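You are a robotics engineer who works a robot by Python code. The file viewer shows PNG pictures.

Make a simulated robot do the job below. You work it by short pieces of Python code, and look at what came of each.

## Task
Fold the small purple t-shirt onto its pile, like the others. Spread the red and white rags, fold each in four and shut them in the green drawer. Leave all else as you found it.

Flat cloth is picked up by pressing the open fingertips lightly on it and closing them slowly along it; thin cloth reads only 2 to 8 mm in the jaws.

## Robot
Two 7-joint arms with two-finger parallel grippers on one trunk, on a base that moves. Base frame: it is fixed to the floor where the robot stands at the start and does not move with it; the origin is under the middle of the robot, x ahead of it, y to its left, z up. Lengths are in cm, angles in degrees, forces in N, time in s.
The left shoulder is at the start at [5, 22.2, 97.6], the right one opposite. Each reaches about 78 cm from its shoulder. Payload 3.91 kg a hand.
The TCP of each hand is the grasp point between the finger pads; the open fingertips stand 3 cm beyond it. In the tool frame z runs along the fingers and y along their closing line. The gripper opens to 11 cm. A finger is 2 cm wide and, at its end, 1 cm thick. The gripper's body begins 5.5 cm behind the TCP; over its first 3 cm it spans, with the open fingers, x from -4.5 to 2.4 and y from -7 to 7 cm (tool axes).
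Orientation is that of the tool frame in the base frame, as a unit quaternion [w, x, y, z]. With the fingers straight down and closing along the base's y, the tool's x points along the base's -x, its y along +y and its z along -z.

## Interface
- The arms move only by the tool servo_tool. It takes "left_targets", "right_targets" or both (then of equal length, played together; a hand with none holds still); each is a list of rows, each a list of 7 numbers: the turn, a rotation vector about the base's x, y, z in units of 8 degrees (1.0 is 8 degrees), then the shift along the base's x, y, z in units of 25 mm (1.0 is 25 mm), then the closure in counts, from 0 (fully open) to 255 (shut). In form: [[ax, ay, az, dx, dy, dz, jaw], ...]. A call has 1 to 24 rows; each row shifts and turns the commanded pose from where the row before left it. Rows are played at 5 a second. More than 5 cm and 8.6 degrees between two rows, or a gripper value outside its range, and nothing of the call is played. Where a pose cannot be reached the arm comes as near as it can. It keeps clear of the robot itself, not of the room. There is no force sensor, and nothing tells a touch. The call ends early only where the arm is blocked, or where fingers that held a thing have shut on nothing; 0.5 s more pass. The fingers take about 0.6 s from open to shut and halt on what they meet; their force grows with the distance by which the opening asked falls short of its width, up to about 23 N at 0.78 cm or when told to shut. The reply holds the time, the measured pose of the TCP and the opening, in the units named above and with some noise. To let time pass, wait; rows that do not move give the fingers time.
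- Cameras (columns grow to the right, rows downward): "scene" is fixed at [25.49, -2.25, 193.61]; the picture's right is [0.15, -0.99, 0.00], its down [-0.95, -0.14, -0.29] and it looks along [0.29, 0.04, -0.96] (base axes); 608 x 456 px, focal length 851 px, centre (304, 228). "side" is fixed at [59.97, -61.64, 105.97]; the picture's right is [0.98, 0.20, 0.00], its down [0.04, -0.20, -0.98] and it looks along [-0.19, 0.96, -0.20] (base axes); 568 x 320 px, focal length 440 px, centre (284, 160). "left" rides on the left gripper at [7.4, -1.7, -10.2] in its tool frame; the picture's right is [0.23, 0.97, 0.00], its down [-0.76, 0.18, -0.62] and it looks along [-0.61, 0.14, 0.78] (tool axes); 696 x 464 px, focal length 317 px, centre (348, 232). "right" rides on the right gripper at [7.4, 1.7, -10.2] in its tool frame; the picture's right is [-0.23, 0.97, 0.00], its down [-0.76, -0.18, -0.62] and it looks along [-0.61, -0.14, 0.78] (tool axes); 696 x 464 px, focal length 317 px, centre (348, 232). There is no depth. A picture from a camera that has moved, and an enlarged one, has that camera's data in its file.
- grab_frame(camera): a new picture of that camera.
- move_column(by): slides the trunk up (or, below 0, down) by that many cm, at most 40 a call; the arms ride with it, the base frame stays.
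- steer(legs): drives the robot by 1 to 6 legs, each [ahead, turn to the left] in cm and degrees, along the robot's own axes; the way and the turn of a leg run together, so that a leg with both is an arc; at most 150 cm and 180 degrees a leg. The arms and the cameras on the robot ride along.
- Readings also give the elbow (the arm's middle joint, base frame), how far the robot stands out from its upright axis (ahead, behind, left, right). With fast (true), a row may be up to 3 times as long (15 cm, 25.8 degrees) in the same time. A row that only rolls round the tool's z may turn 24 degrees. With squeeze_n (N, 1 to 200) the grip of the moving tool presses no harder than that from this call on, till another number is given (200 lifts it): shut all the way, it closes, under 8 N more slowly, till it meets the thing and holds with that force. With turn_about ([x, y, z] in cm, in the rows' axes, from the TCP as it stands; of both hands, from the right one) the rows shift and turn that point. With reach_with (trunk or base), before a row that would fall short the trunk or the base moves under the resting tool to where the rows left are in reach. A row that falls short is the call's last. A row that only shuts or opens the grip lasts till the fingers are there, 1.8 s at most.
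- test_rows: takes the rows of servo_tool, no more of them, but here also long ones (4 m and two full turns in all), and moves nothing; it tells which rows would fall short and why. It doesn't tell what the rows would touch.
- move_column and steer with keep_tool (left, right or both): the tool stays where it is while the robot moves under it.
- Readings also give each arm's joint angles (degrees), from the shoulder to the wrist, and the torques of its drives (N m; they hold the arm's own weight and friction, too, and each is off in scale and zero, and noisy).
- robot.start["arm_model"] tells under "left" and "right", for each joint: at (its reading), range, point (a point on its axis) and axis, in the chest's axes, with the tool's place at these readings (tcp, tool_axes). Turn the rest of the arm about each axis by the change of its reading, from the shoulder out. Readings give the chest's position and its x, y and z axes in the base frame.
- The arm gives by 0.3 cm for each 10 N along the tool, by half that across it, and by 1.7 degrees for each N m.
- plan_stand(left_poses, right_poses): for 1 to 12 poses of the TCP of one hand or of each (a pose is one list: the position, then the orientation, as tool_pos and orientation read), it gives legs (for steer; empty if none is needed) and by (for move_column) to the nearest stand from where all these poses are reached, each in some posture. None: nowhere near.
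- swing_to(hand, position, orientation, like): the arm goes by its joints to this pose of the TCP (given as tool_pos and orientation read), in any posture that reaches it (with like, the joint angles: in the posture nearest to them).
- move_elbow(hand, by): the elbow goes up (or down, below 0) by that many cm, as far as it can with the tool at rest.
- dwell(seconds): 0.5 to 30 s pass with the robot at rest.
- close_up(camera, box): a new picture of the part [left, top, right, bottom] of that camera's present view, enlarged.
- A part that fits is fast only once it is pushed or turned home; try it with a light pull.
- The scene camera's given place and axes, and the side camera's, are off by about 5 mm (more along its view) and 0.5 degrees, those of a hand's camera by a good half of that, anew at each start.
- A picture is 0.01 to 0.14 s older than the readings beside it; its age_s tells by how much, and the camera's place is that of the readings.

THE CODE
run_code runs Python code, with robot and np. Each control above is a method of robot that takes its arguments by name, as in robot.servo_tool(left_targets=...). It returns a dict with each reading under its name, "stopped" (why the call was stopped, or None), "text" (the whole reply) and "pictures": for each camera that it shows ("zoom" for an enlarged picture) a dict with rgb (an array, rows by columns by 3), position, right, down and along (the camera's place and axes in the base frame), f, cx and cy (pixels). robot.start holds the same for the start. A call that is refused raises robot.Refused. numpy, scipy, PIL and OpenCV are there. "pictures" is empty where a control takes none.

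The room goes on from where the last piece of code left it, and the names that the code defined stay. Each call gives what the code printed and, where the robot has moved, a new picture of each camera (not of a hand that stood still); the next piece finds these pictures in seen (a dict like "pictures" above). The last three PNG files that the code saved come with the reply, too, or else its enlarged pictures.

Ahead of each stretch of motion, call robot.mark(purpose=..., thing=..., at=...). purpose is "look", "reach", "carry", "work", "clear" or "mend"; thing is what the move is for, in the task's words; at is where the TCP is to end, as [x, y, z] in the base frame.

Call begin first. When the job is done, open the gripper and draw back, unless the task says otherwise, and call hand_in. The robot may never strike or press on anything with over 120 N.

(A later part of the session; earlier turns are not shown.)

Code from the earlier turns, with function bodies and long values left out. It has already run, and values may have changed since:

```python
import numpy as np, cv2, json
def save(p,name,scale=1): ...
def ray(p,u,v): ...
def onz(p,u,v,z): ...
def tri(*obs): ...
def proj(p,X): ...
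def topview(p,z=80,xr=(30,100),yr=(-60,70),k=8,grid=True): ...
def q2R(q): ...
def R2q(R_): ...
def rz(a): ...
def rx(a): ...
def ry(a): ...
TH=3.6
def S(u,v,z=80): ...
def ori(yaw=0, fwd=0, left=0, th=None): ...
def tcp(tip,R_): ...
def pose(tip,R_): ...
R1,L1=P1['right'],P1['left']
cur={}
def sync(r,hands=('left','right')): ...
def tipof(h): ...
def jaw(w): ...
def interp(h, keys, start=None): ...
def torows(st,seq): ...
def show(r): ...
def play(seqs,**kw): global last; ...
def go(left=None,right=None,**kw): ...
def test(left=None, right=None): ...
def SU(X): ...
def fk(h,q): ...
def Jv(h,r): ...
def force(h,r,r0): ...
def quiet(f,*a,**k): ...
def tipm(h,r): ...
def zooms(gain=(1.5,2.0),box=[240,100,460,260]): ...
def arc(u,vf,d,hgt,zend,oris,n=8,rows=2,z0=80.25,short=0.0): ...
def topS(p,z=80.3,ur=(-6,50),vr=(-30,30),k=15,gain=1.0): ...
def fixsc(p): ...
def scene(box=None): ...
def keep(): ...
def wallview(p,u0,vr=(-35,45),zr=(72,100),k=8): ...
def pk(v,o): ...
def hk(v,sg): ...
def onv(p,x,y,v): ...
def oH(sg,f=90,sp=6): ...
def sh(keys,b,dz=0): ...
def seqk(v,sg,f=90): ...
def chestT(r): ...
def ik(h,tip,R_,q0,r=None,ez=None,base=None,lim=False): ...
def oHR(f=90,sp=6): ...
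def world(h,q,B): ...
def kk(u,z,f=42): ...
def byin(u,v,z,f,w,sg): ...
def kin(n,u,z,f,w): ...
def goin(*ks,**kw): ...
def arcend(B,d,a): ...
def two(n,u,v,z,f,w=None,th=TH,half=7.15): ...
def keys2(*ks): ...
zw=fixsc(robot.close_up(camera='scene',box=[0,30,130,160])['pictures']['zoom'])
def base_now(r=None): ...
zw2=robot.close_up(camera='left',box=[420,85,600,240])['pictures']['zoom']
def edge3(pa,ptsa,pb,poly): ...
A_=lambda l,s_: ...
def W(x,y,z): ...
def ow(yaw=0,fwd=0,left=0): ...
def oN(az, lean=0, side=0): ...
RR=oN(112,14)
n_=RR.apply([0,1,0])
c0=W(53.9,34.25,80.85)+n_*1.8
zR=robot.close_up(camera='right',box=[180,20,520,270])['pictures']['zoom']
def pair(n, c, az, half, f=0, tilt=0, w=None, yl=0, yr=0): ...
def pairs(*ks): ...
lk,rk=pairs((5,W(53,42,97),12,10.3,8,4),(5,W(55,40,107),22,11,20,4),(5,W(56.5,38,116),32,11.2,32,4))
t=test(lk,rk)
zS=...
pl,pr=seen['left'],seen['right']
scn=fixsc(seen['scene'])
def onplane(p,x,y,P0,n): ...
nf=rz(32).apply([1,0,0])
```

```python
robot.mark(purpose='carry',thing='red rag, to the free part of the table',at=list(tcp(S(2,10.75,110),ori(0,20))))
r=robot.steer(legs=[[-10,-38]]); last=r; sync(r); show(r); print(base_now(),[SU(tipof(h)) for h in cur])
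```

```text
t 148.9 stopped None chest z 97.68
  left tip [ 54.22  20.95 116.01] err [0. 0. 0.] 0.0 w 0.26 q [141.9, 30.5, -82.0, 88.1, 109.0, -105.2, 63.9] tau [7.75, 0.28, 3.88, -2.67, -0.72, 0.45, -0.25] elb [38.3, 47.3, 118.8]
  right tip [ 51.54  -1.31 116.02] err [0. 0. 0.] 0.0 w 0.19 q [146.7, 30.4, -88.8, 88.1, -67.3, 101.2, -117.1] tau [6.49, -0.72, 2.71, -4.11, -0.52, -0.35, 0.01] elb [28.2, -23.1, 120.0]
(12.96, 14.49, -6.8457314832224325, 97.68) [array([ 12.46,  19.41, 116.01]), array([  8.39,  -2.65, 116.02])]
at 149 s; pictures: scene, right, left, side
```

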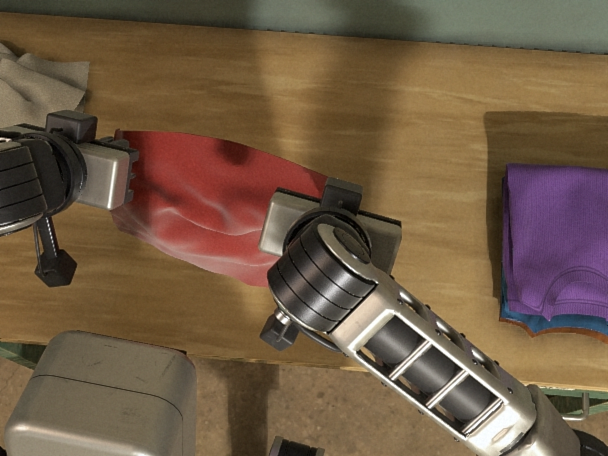

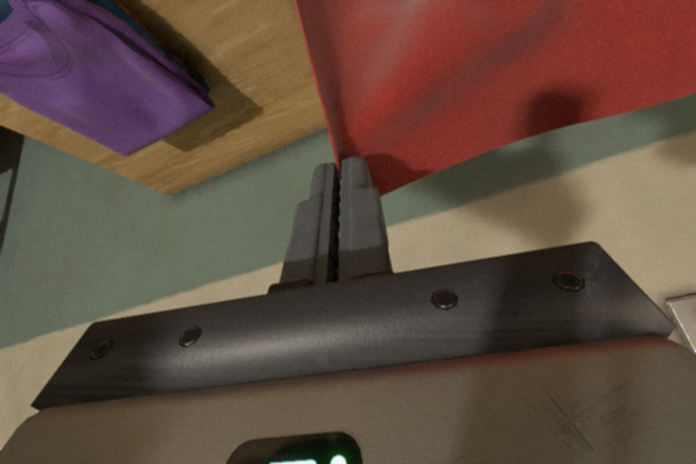

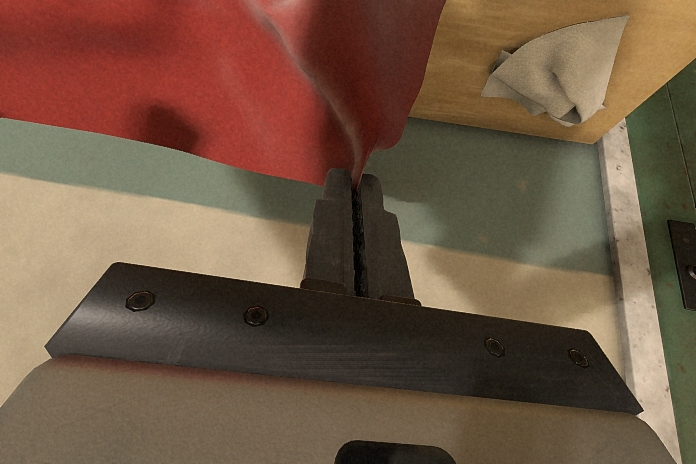

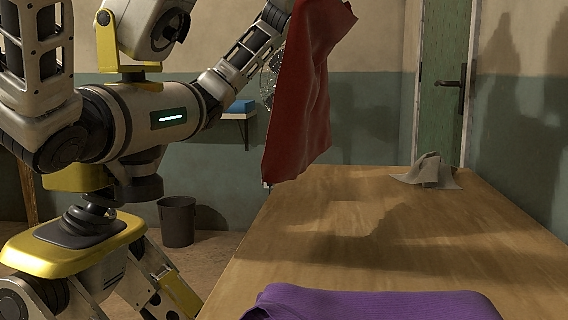

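```python
keep()
print(onv(seen['side'],262,182,-5.5),onv(seen['side'],331,146,22))
VC=-1.0
lk,rk=pairs((5,S(6.5,VC+0.5,111),2,11.6,28,4),(3,S(7.5,VC,106.5),TH,11.75,26,4),(4,S(14,VC,100),TH,11.75,22,6),(4,S(22,VC,92),TH,11.75,20,8),(4,S(29.5,VC,84.8),TH,11.75,20,12),(3,S(32.5,VC,82.0),TH,11.75,20,15))
t=test(lk,rk)
if 'every row' in t['text']:
    robot.mark(purpose='work',thing='red rag, spread it on the table',at=list(tcp(lk[-1][1],lk[-1][2])))
    r=go(left=lk,right=rk)
    save(topS(scene([130,20,530,380]),80.2,ur=(-5,45),vr=(-25,25),k=18,gain=1.3),'a.png')
```

```text
[ 2.03 -5.5  90.67] [10.64 22.   91.17]
every row is in reach
t 155.2 stopped None chest z 97.65
  left tip [74.73 13.6  81.95] err [-0.03  0.02 -0.04] 0.3 w 0.26 q [102.0, 20.8, -101.7, 72.0, 91.7, -64.5, 65.5] tau [15.61, 1.32, 5.86, -0.92, -0.27, 0.41, -0.1] elb [49.4, 41.3, 103.2]
  right tip [76.22 -9.85 81.96] err [-0.04  0.04 -0.04] 0.3 w 0.19 q [96.9, 26.7, -95.6, 52.2, -74.6, 68.3, -164.0] tau [12.69, -0.05, 3.7, -0.96, 0.19, -0.42, 0.04] elb [41.0, -22.9, 100.7]
at 155 s; pictures: scene, right, left, side, a.png
```

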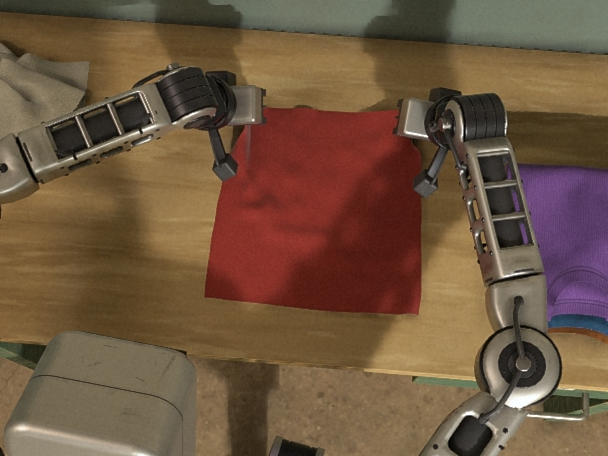

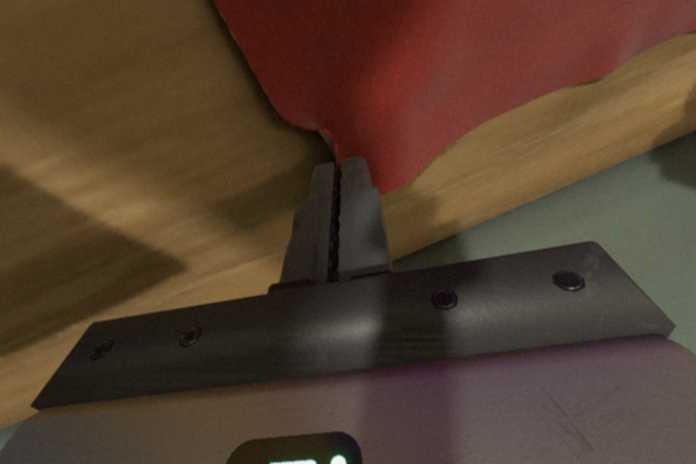

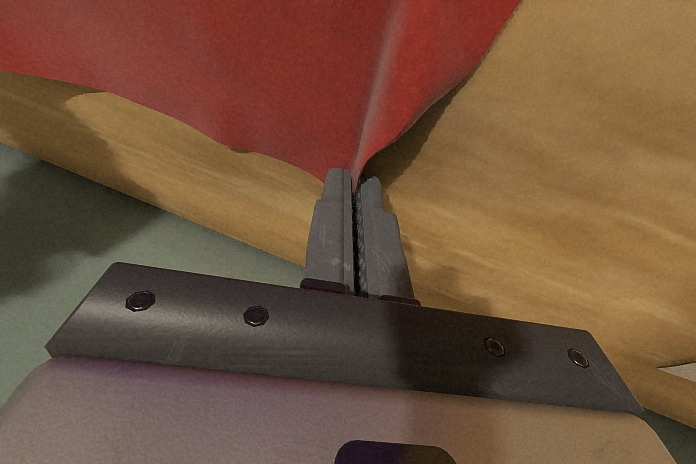

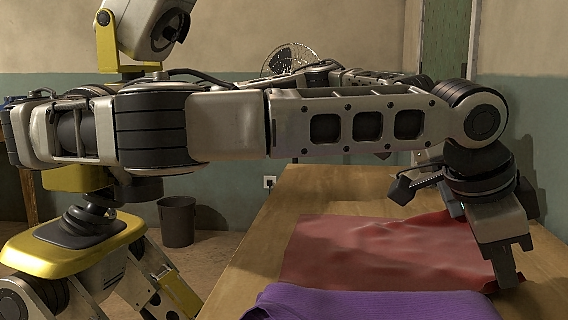

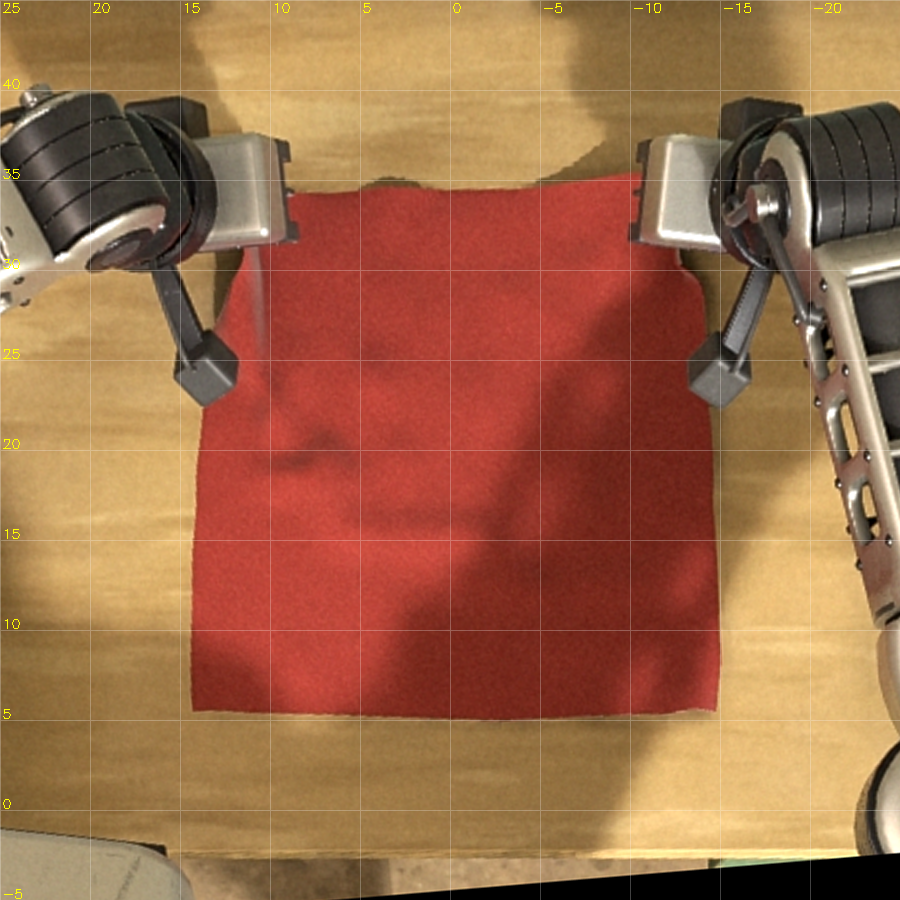

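```python
keep()
lk,rk=pairs((2,S(32.5,VC,81.4),TH,11.9,20,15),(3,S(32.5,VC,81.4),TH,13.0,20,12,2.6,0,-3),(3,S(32.3,VC,81.6),TH,16.3,20,5,3.0,0,-8),(5,S(27,VC+3,91),TH,16.5,12,0,4.5,0,-10))
t=test(lk,rk)
if 'every row' in t['text']:
    robot.mark(purpose='clear',thing='red rag',at=list(tcp(lk[-1][1],lk[-1][2])))
    r=go(left=lk,right=rk)
    save(topS(scene([130,20,530,380]),80.2,ur=(-5,45),vr=(-25,25),k=18,gain=1.3),'a.png')
```

```text
every row is in reach
t 158.2 stopped None chest z 97.66
  left tip [68.75 20.97 91.01] err [-0.04  0.01  0.01] 0.2 w 4.54 q [114.6, 25.1, -100.3, 76.3, 101.0, -89.8, 60.4] tau [14.46, 0.16, 5.45, -2.16, -0.28, 0.11, -0.18] elb [47.1, 43.7, 108.9]
  right tip [ 70.81 -12.01  90.99] err [-0.04 -0.01 -0.01] 0.4 w 4.51 q [112.0, 25.5, -102.2, 57.7, -76.5, 87.4, -149.0] tau [11.71, -1.25, 3.64, -2.43, 0.08, -0.15, -0.03] elb [39.6, -22.2, 107.6]
at 158 s; pictures: scene, right, left, side, a.png
```

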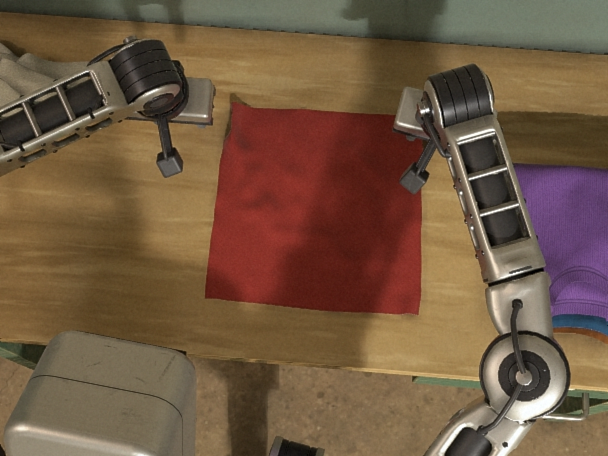

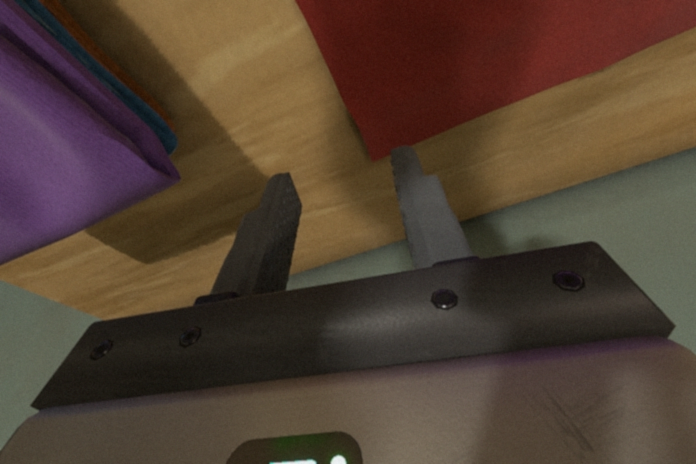

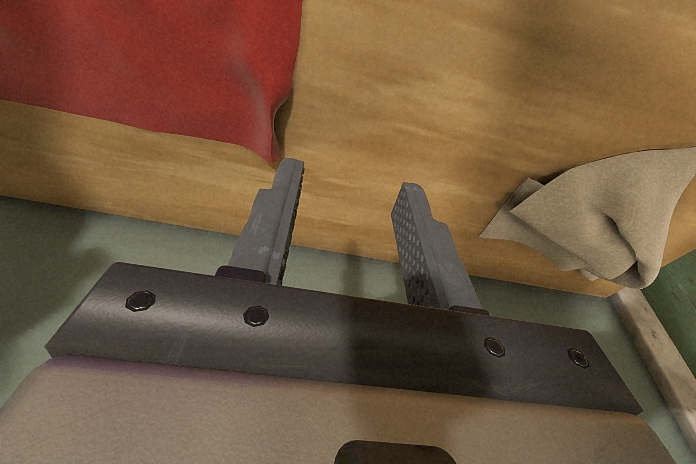

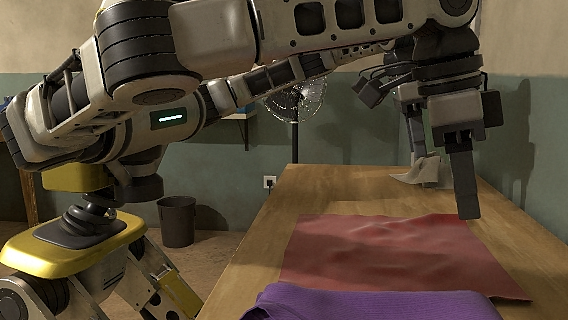

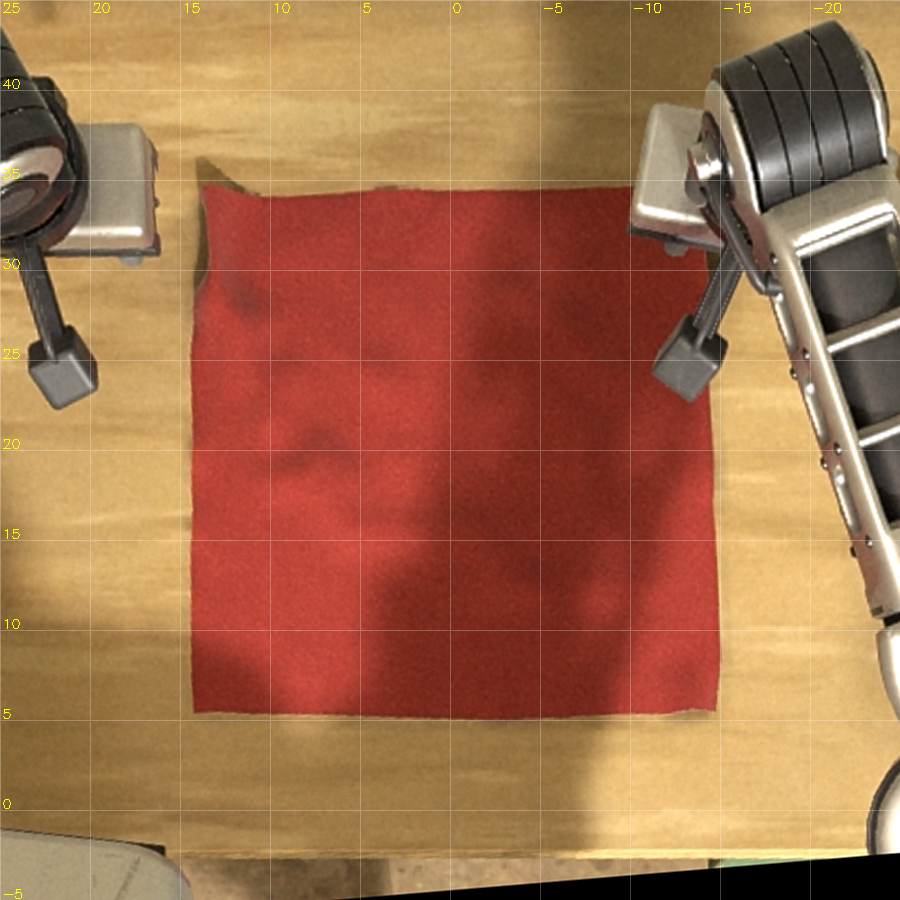

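```python
keep()
B0=base_now(); B1=arcend(B0,11,47); print(np.round(B1,1))
def carry_back(p,R_,B0,B1):
    Q=rz(B0[2]-B1[2]); return Q.apply(np.array(p)-[B1[0],B1[1],0])+[B0[0],B0[1],0],Q*R_
pl_,Rl_=carry_back(W(60,51,93),oN(28,0),B0,B1); pr_,Rr_=carry_back(W(73,33,93),oN(85,0),B0,B1)
lk=[(12,pl_,Rl_,3.8)];rk=[(12,pr_,Rr_,3.8)]
t=test(lk,rk)
if 'every row' in t['text']:
    robot.mark(purpose='reach',thing='white rag, two corners',at=[66.5,49,83])
    r=quiet(go,left=lk,right=rk)
    r=robot.steer(legs=[[11,47]]); last=r; sync(r); show(r); print(base_now())
```

```text
[23.2 17.5 40.1 97.7]
every row is in reach
Traceback (most recent call last):
  File "code67", line 11, in <module>
    r=quiet(go,left=lk,right=rk)
  File "code12", line 20, in quiet
    with contextlib.redirect_stdout(io.StringIO()): return f(*a,**k)
                                                           ~^^^^^^^^
  File "code8", line 47, in go
    return play({h:interp(h,k) for h,k in (('left',left),('right',right)) if k},**kw)
  File "code8", line 38, in play
    assert np.linalg.norm(rw[:,:3],axis=1).max()*8<=8.6*lim and np.linalg.norm(rw[:,3:6],axis=1).max()*2.5<=5*lim,(h,np.linalg.norm(rw[:,:3],axis=1).max()*8,np.linalg.norm(rw[:,3:6],axis=1).max()*2.5)
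           ^^^^^^^^^^^^^^^^^^^^^^^^^^^^^^^^^^^^^^^^^^^^^^^^^^^^^^^^^^^^^^^^^^^^^^^^^^^^^^^^^^^^^^^^^^^^^^^^^^^^^^
AssertionError: ('left', np.float64(9.418178808690264), np.float64(1.0558892820812797))
at 158 s; pictures: scene, side
```

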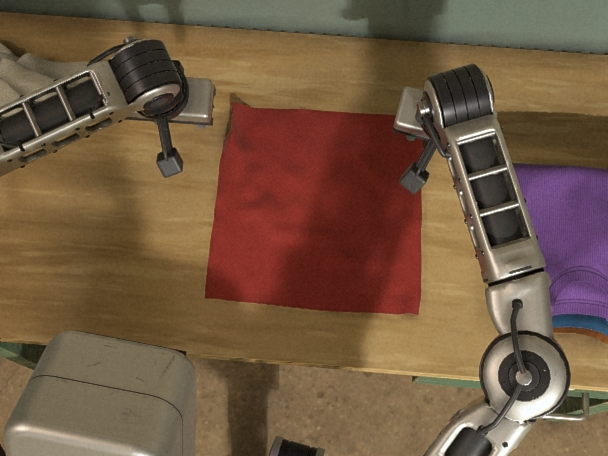

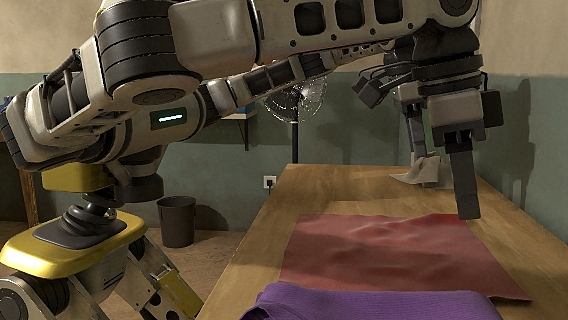

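```python
lk=[(14,pl_,Rl_,3.8)];rk=[(14,pr_,Rr_,3.8)]
r=quiet(go,left=lk,right=rk)
r=robot.steer(legs=[[11,47]]); last=r; sync(r); show(r); print(base_now())
```

```text
t 168.1 stopped stopped in leg 1: the robot was blocked (the scanner: something stands in the base's way); the commanded pose is now the measured one chest z 97.67
  left tip [61.5  48.21 92.98] err [0. 0. 0.] 0.0 w 3.94 q [110.4, 7.7, -88.6, 62.6, 106.5, -102.8, -45.2] tau [14.2, 1.54, 4.91, -1.28, -0.18, 0.08, -0.21] elb [34.6, 56.2, 108.1]
  right tip [73.36 29.45 93.  ] err [0. 0. 0.] 0.0 w 3.89 q [122.0, 37.4, -105.4, 83.3, -65.6, 97.7, -90.8] tau [9.69, -1.52, 3.86, -2.57, 0.06, -0.08, -0.03] elb [67.0, 1.7, 110.4]
(22.74, 17.08, 36.66134610050049, 97.67)
at 168 s; pictures: scene, right, left, side
```

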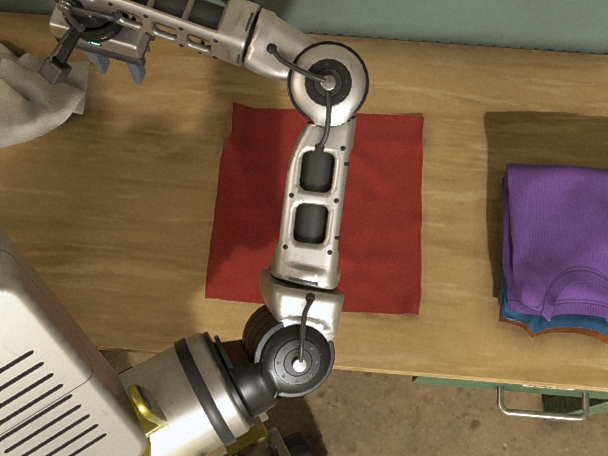

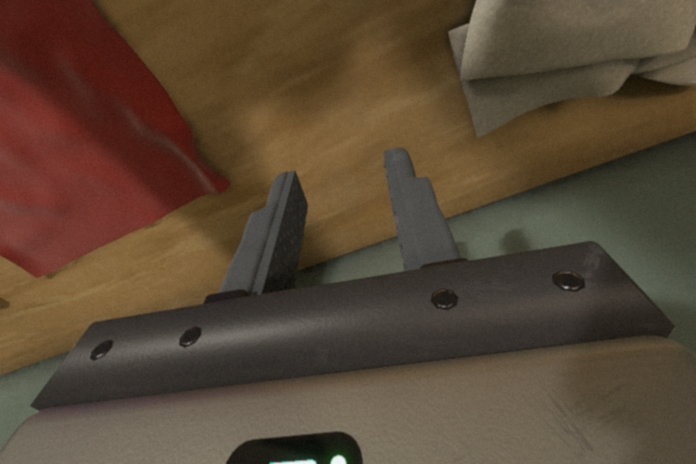

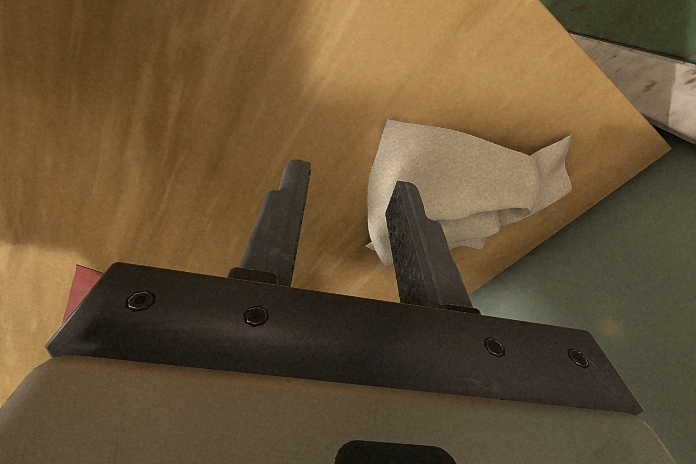

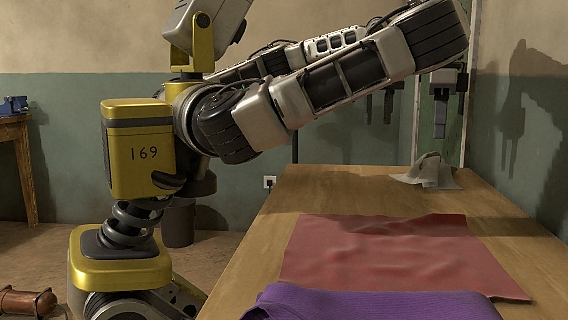

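```python
keep()
pl,pr=seen['left'],seen['right']
A0=onz(pr,479,137,80.15);B0_=onz(pl,388,120,80.15);print('A',A0,'B',B0_,tri((pl,388,120),(L1,643,178),(zw2,640/1.5,73/1.5)))
print('A edges',onz(pr,463,88,80.15),onz(pr,448,31,80.2),onz(pr,510,118,80.2),onz(pr,540,108,80.4))
print('B edges',onz(pl,379,148,80.2),onz(pl,371,170,80.3),onz(pl,420,125,80.6))
print('fold',tri((pr,461,79),(zw,478/1.6,345/1.6)))
a=topview(pl,80.15,(58,88),(32,62),20);b=topview(pr,80.15,(58,88),(32,62),20)
save(np.clip(np.hstack([a,b])*1.5,0,255),'a.png')
```

```text
A [80.03316542 38.77997659 80.15      ] B [64.85190708 49.03629701 80.15      ] (array([64.73, 49.14, 80.52]), [0.03, 0.1, 0.1])
A edges [75.57776425 38.12382176 80.15      ] [71.392593   37.71998886 80.2       ] [79.29009829 41.32418024 80.2       ] [79.23330072 43.52676029 80.4       ]
B edges [65.8508419  46.77451321 80.2       ] [66.63040744 44.7797813  80.3       ] [67.03913482 50.41760843 80.6       ]
fold (array([74.18, 37.46, 82.56]), [0.14, 0.14])
at 168 s; pictures: a.png
```

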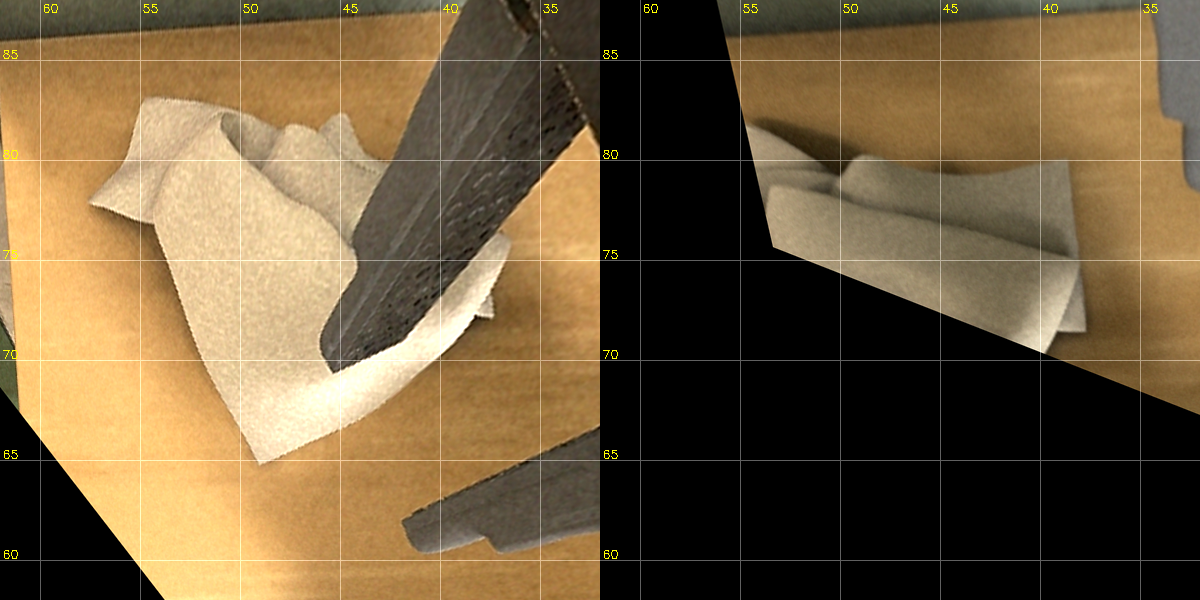

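```python
def edgepinch(pt,az,w=3.8,out=0.6,lean=2.5,side=0,zc=79.83,flip=False,hover=4.0,thick=0.3):
    # pt: point on the cloth edge; az: direction into the cloth
    n=rz(az).apply([1,0,0])
    R_=oN(az+180,-lean,side) if flip else oN(az,lean,side)
    c=np.array([pt[0],pt[1],0])+n*(w/2-out)
    ce=np.array([pt[0],pt[1],0])+n*(w-out-thick)
    down=[(3,c+W(0,0,80.6),R_,w),(2,c+W(0,0,zc),R_,w),(1,None,None,None)]
    close=[(8,ce+W(0,0,zc+0.08),R_,0.6),(2,None,None,0)]
    return (c+W(0,0,80+hover),R_,w),down,close
hB,dB,cB=edgepinch((65.5,47.5),23,side=3,zc=79.88)
hA,dA,cA=edgepinch((78.4,38.6),97,w=3.6,side=0)
lk=[(6,)+hB]+dB+cB
rk=[(12,W(78.5,33,88),oN(97,2.5,0),3.6)]
t=test(left=[(0,)+hB,dB[1],(0,W(66.5,50,82.5),oN(23,0,30),0),(0,W(66.5,50,82.5),oN(23,0,30),0)],right=[rk[0],rk[0],(0,)+hA,dA[1]])
if 'every row' in t['text']:
    robot.mark(purpose='reach',thing='white rag, near corner',at=list(tcp(cB[0][1],cB[0][2])))
    r=go(left=lk,right=rk)
    z=robot.close_up(camera='left',box=[200,60,500,280])['pictures']['zoom']; save(np.clip(z['rgb']*1.4,0,255),'a.png',1.3)
```

```text
every row is in reach
t 173.7 stopped None chest z 97.7
  left tip [68.14 48.66 80.22] err [-0.04  0.02  0.26] 0.3 w 0.26 q [96.4, 0.3, -92.9, 50.4, 97.7, -88.0, -53.4] tau [12.23, 1.77, 3.31, -0.49, -0.27, 0.29, -0.16] elb [38.3, 54.1, 100.9]
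  right tip [78.47 32.94 87.99] err [-0.04 -0.07 -0.01] 0.4 w 3.6 q [112.4, 32.7, -104.7, 70.3, -70.8, 91.9, -114.1] tau [10.96, -1.08, 3.91, -2.22, 0.1, -0.13, 0.0] elb [68.2, 5.2, 107.2]
at 174 s; pictures: scene, right, left, side, a.png
```

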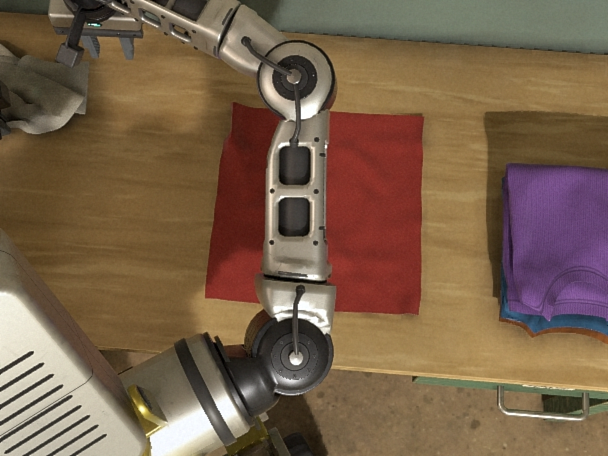

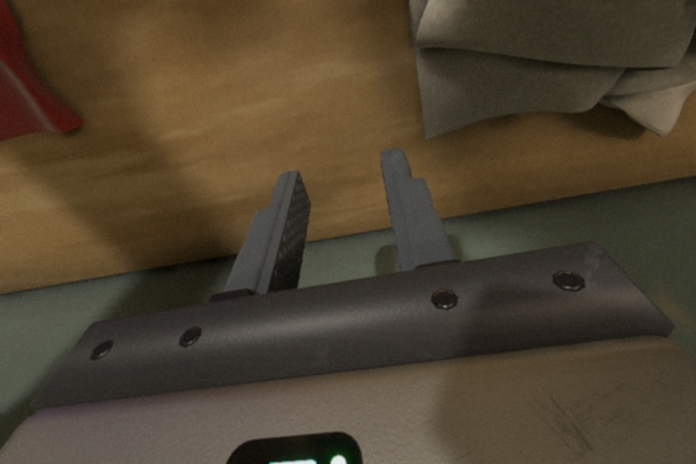

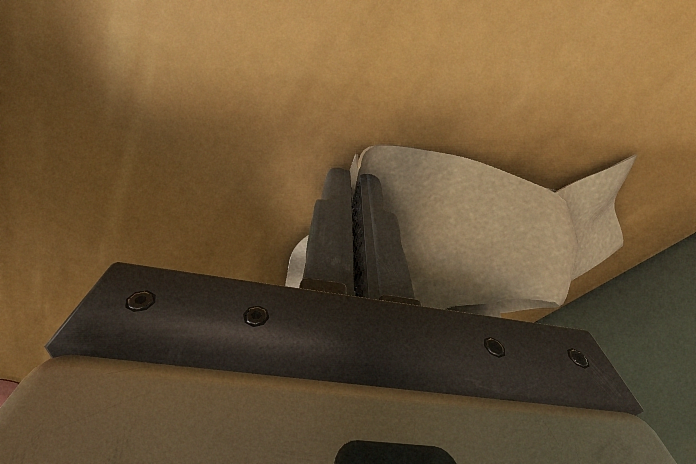

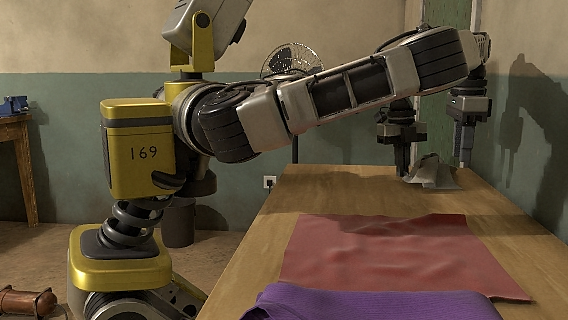

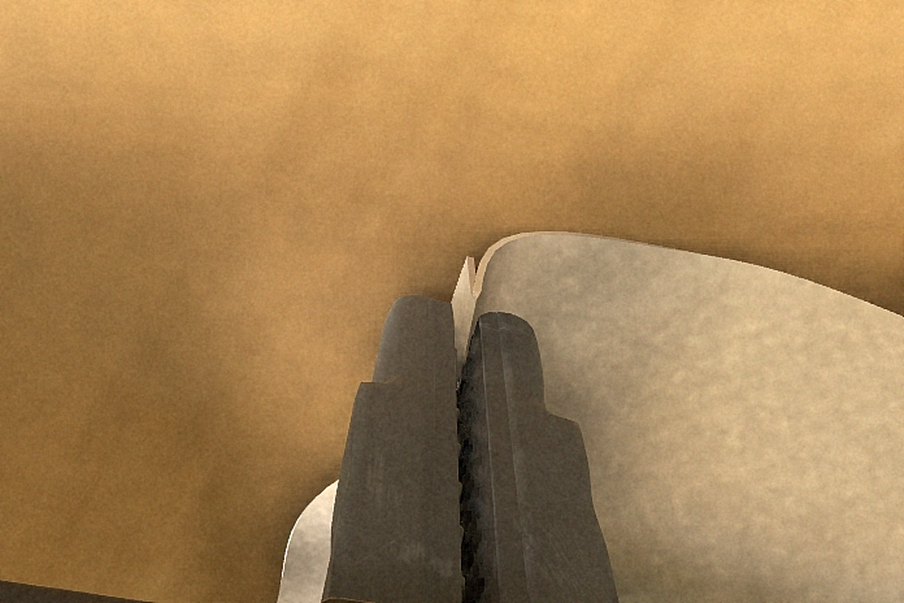

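```python
keep()
pr=seen['right'];A0=onz(pr,427,139,80.15);A1=onz(pr,420,90,80.15);print(A0,A1)
ed=(A1-A0)/np.linalg.norm(A1-A0);azA=np.degrees(np.arctan2(ed[1],ed[0]))%360-90;ptA=A0+ed*1.7;print(azA,ptA)
hA,dA,cA=edgepinch(ptA,azA,w=3.6,side=0)
lk=[(5,W(67.3,50.2,82.0),oN(23,0,30),0)]
robot.mark(purpose='reach',thing='white rag, far corner',at=list(tcp(cA[0][1],cA[0][2])))
r=quiet(go,left=lk,right=[(2,W(78.5,35,87),None,None),(4,)+hA])
pr=robot.grab_frame(camera='right')['pictures']['right']; save(np.clip(pr['rgb']*1.6,0,255),'b.png',1.3)
print(proj(pr,A0))
```

```text
[80.1241802  38.68390763 80.15      ] [76.8104178  38.09803269 80.15      ]
100.0263118375633 [78.45014276 38.38793693 80.15      ]
[333.13863619 181.54276902]
at 175 s; pictures: scene, right, left, side, b.png
```

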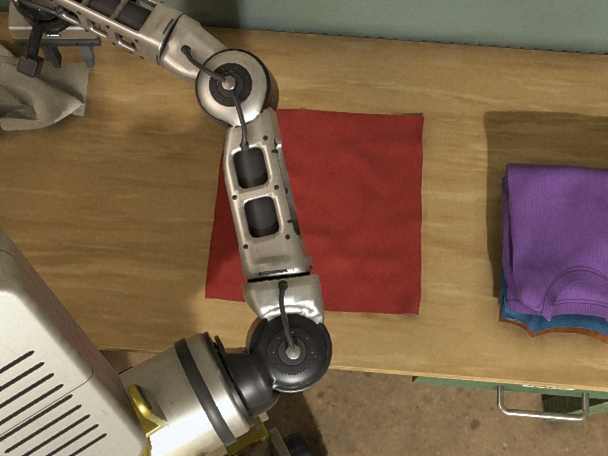

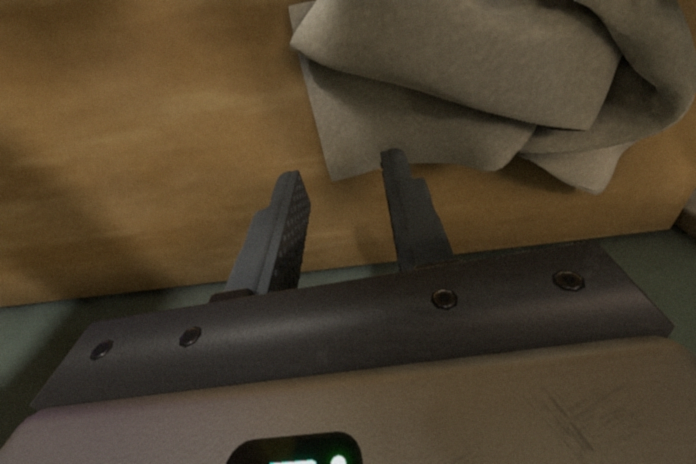

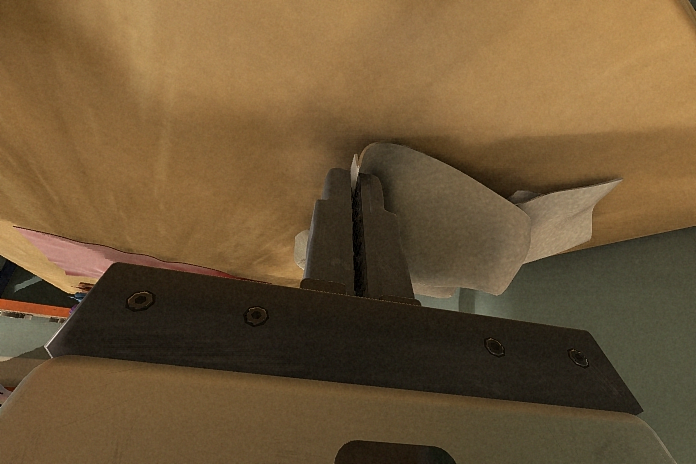

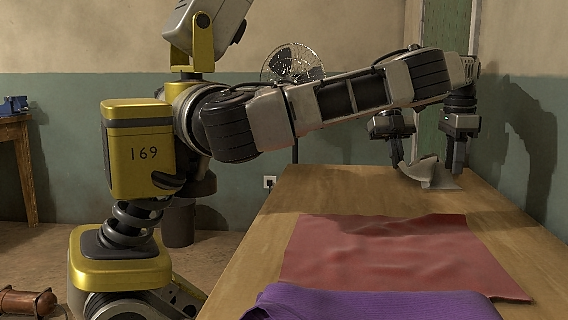

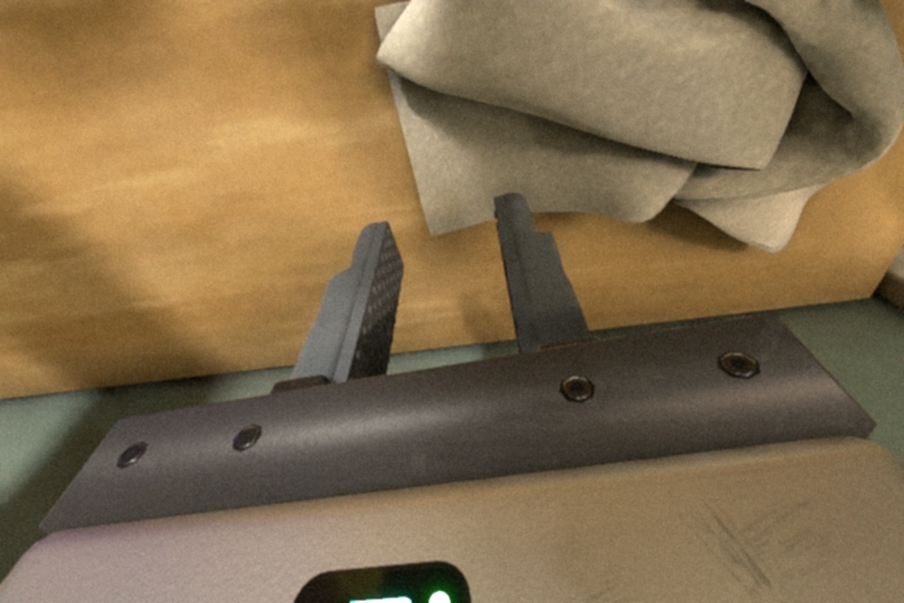

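```python
robot.mark(purpose='work',thing='white rag, pinch the far corner',at=list(tcp(cA[0][1],cA[0][2])))
r=go(right=dA+cA)
if r['right_grip_width']>0.1:
    lk,rk=pairs((5,W(71,44.5,88),45,8.5,0,8,None,-90,-90),(5,W(67,43,98),38,10.5,12,6,None,-90,-90),(6,W(63,41,113),30,11.5,30,4,None,-90,-90))
    lk[0]=(5,lk[0][1],oN(30,0,18),None); rk[0]=(5,rk[0][1],oN(75,2,0),None); rk[1]=(5,rk[1][1],rz(8)*rk[1][2],None)
    t=test(lk,rk)
    if 'every row' in t['text']:
        robot.mark(purpose='work',thing='white rag, lift it to spread',at=list(tcp(lk[-1][1],lk[-1][2])))
        r=go(left=lk,right=rk)
        zS=robot.close_up(camera='side',box=[250,10,490,200])['pictures']['zoom']; save(np.clip(zS['rgb']*1.3,0,255),'c.png',1.8)
```

```text
t 179.5 stopped None chest z 97.63
  left tip [67.29 50.2  82.02] err [-0.01 -0.01  0.02] 0.3 w 0.26 q [90.0, 12.8, -81.5, 51.7, 111.5, -83.8, -65.0] tau [15.89, 0.41, 5.24, 0.44, 0.29, 0.3, -0.13] elb [34.3, 59.2, 97.9]
  right tip [78.03 41.   80.13] err [ 0.05 -0.06  0.22] 0.3 w 0.24 q [101.3, 18.1, -104.5, 54.7, -73.6, 85.0, -118.5] tau [10.21, 0.09, 2.6, -1.66, 0.01, -0.02, -0.02] elb [67.3, 13.3, 102.8]
every row is in reach
t 183.3 stopped None chest z 97.67
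  left tip [ 57.22  50.87 113.01] err [-0.02 -0.09  0.02] 0.2 w 0.26 q [130.7, 20.7, -80.0, 75.1, 100.8, -100.6, -36.6] tau [10.77, 1.51, 4.29, -1.78, -0.6, 0.52, -0.11] elb [25.5, 57.6, 116.5]
  right tip [ 68.75  30.99 112.97] err [-0.   -0.06 -0.03] 0.3 w 0.24 q [147.1, 34.6, -100.9, 86.8, -68.3, 95.6, -31.1] tau [6.7, -2.08, 3.11, -4.03, -0.44, -0.39, 0.01] elb [60.6, -1.5, 119.0]
at 184 s; pictures: scene, right, left, side, c.png
```

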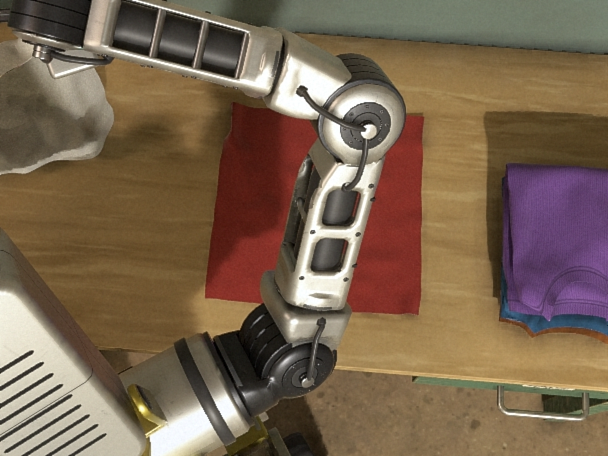

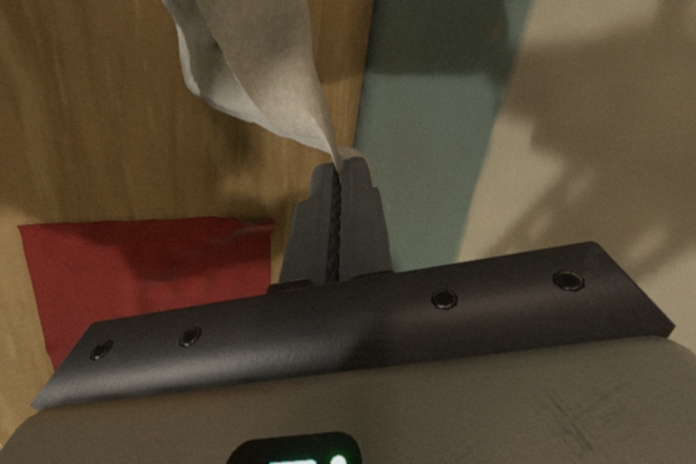

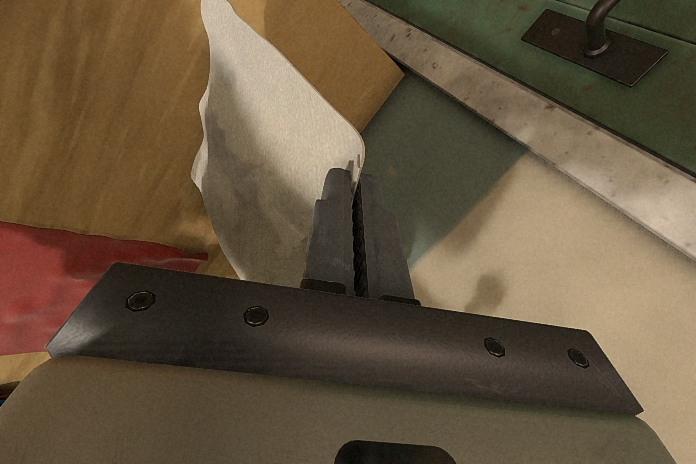

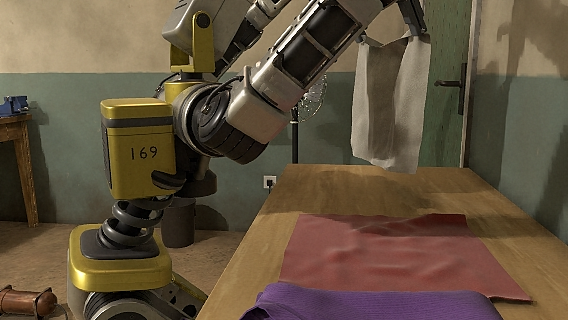

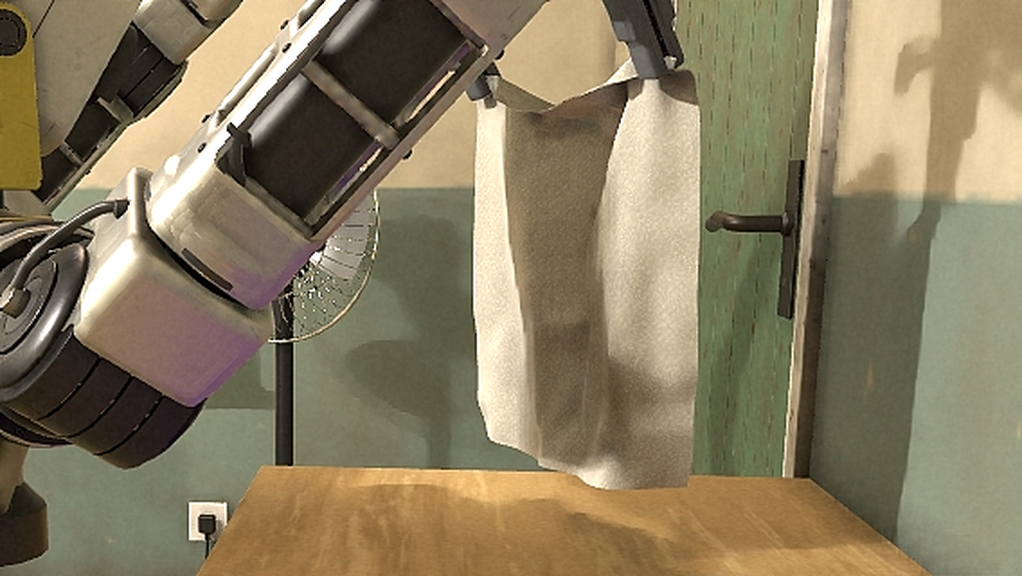

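```python
keep()
pl,pr=seen['left'],seen['right']
nf=rz(30).apply([1,0,0]);P0_=[63,41,0]
for uv in ((688,487),(490,440),(690,70),(478,100),(545,112)): print(uv,onplane(zS,uv[0]/1.8,uv[1]/1.8,P0_,nf).round(1))
pts=edge3(pr,[(305,0),(310,50),(322,100),(333,140)],zS,A_([(545,110),(580,96),(610,82),(632,60)],1.8))
print();pts=edge3(pr,[(205,0),(230,45),(270,92),(310,135)],zS,A_([(545,112),(560,108),(590,92),(628,80)],1.8))
print(tipof('left'),tipof('right'))
z=robot.close_up(camera='right',box=[120,0,420,220])['pictures']['zoom']; save(np.clip(z['rgb']*1.6,0,255),'a.png',1.3)
z=robot.close_up(camera='left',box=[150,0,450,290])['pictures']['zoom']; save(np.clip(z['rgb']*1.4,0,255),'b.png',1.3)
```

```text
(688, 487) [71.2 26.8 86.3]
(490, 440) [58.  49.7 84.5]
(690, 70) [ 69.9  29.1 112.6]
(478, 100) [ 55.9  53.2 112.3]
(545, 112) [ 61.3  44.  110.9]
   (array([ 65.56,  37.56, 112.58]), [0.01, 0.01])
   (array([ 65.88,  36.  , 112.89]), [0.01, 0.01])
   (array([ 66.44,  34.35, 113.45]), [0.01, 0.01])
   (array([ 66.82,  32.98, 113.74]), [0.24, 0.24])

   (array([ 62.4 ,  36.83, 110.9 ]), [0.01, 0.01])
   (array([ 63.28,  35.58, 111.32]), [0.01, 0.01])
   (array([ 64.82,  34.24, 111.92]), [0.0, 0.0])
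   (array([ 66.51,  32.89, 112.39]), [0.11, 0.11])
[ 57.25        50.95929214 113.        ] [ 68.75        31.04070786 113.        ]
at 187 s; pictures: a.png, b.png
```

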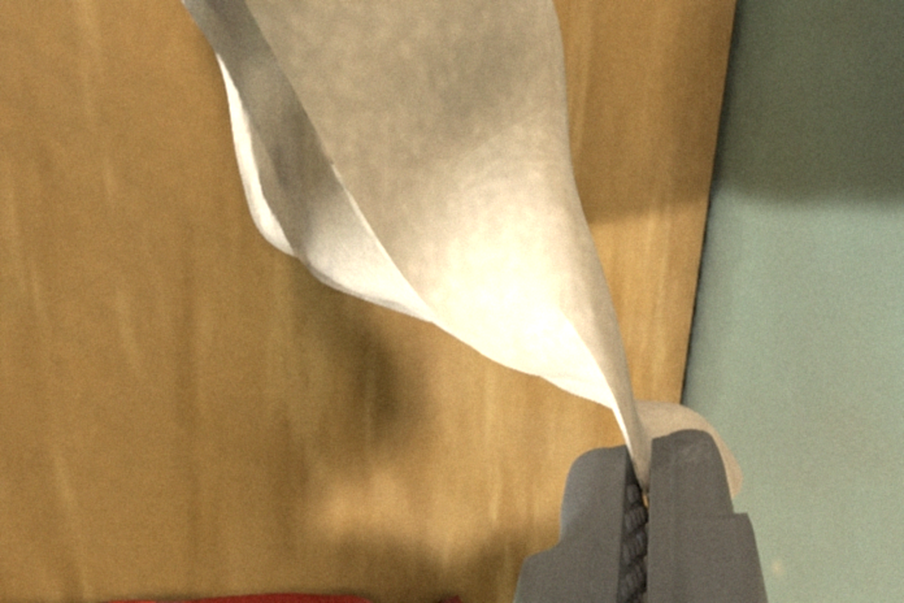

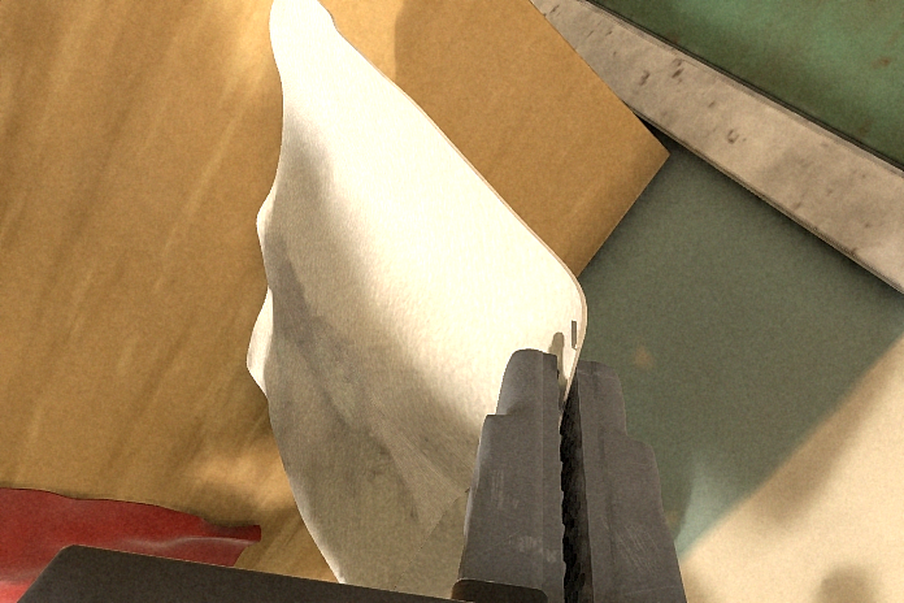

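```python
robot.mark(purpose='carry',thing='white rag, to the free part of the table',at=list(tcp(S(37,44.2,110),ori(-90,30))))
r=robot.steer(legs=[[0,-18]]); last=r; sync(r); print(r['stopped'],base_now(),[SU(tipof(h)) for h in cur])
VW=31.6
Y=(None,-90,-90)
lk,rk=pairs((5,S(36.5,VW-0.5,110),TH+1,12.6,32,3,*Y),(3,S(36.5,VW,106.5),TH,12.7,28,3,*Y),(4,S(29,VW,100),TH,12.7,22,3,*Y),(4,S(20,VW,91.5),TH,12.7,18,3,*Y),(4,S(11.5,VW,84.2),TH,12.7,18,2,*Y),(3,S(7.7,VW,81.6),TH,12.7,20,0,*Y))
t=test(lk,rk)
if 'every row' in t['text']:
    robot.mark(purpose='work',thing='white rag, spread it on the table',at=list(tcp(lk[-1][1],lk[-1][2])))
    r=go(left=lk,right=rk)
    save(topS(fixsc(seen['scene']),80.2,ur=(-5,45),vr=(0,55),k=16,gain=1.3),'a.png')
```

```text
None (22.75, 17.08, 18.639698689301632, 97.67) [array([ 25.39,  36.25, 112.98]), array([ 28.72,  13.49, 112.91])]
left hand would fall short: row 6 (row 6: joint 4 at its end (1 is at the shoulder); short by 0.7 cm and 0.0 degrees; the last pose is in reach with the trunk moved by -5.0 cm; with reach_with the robot looks for a place from which the rows are in reach)
at 190 s; pictures: scene, right, left, side
```

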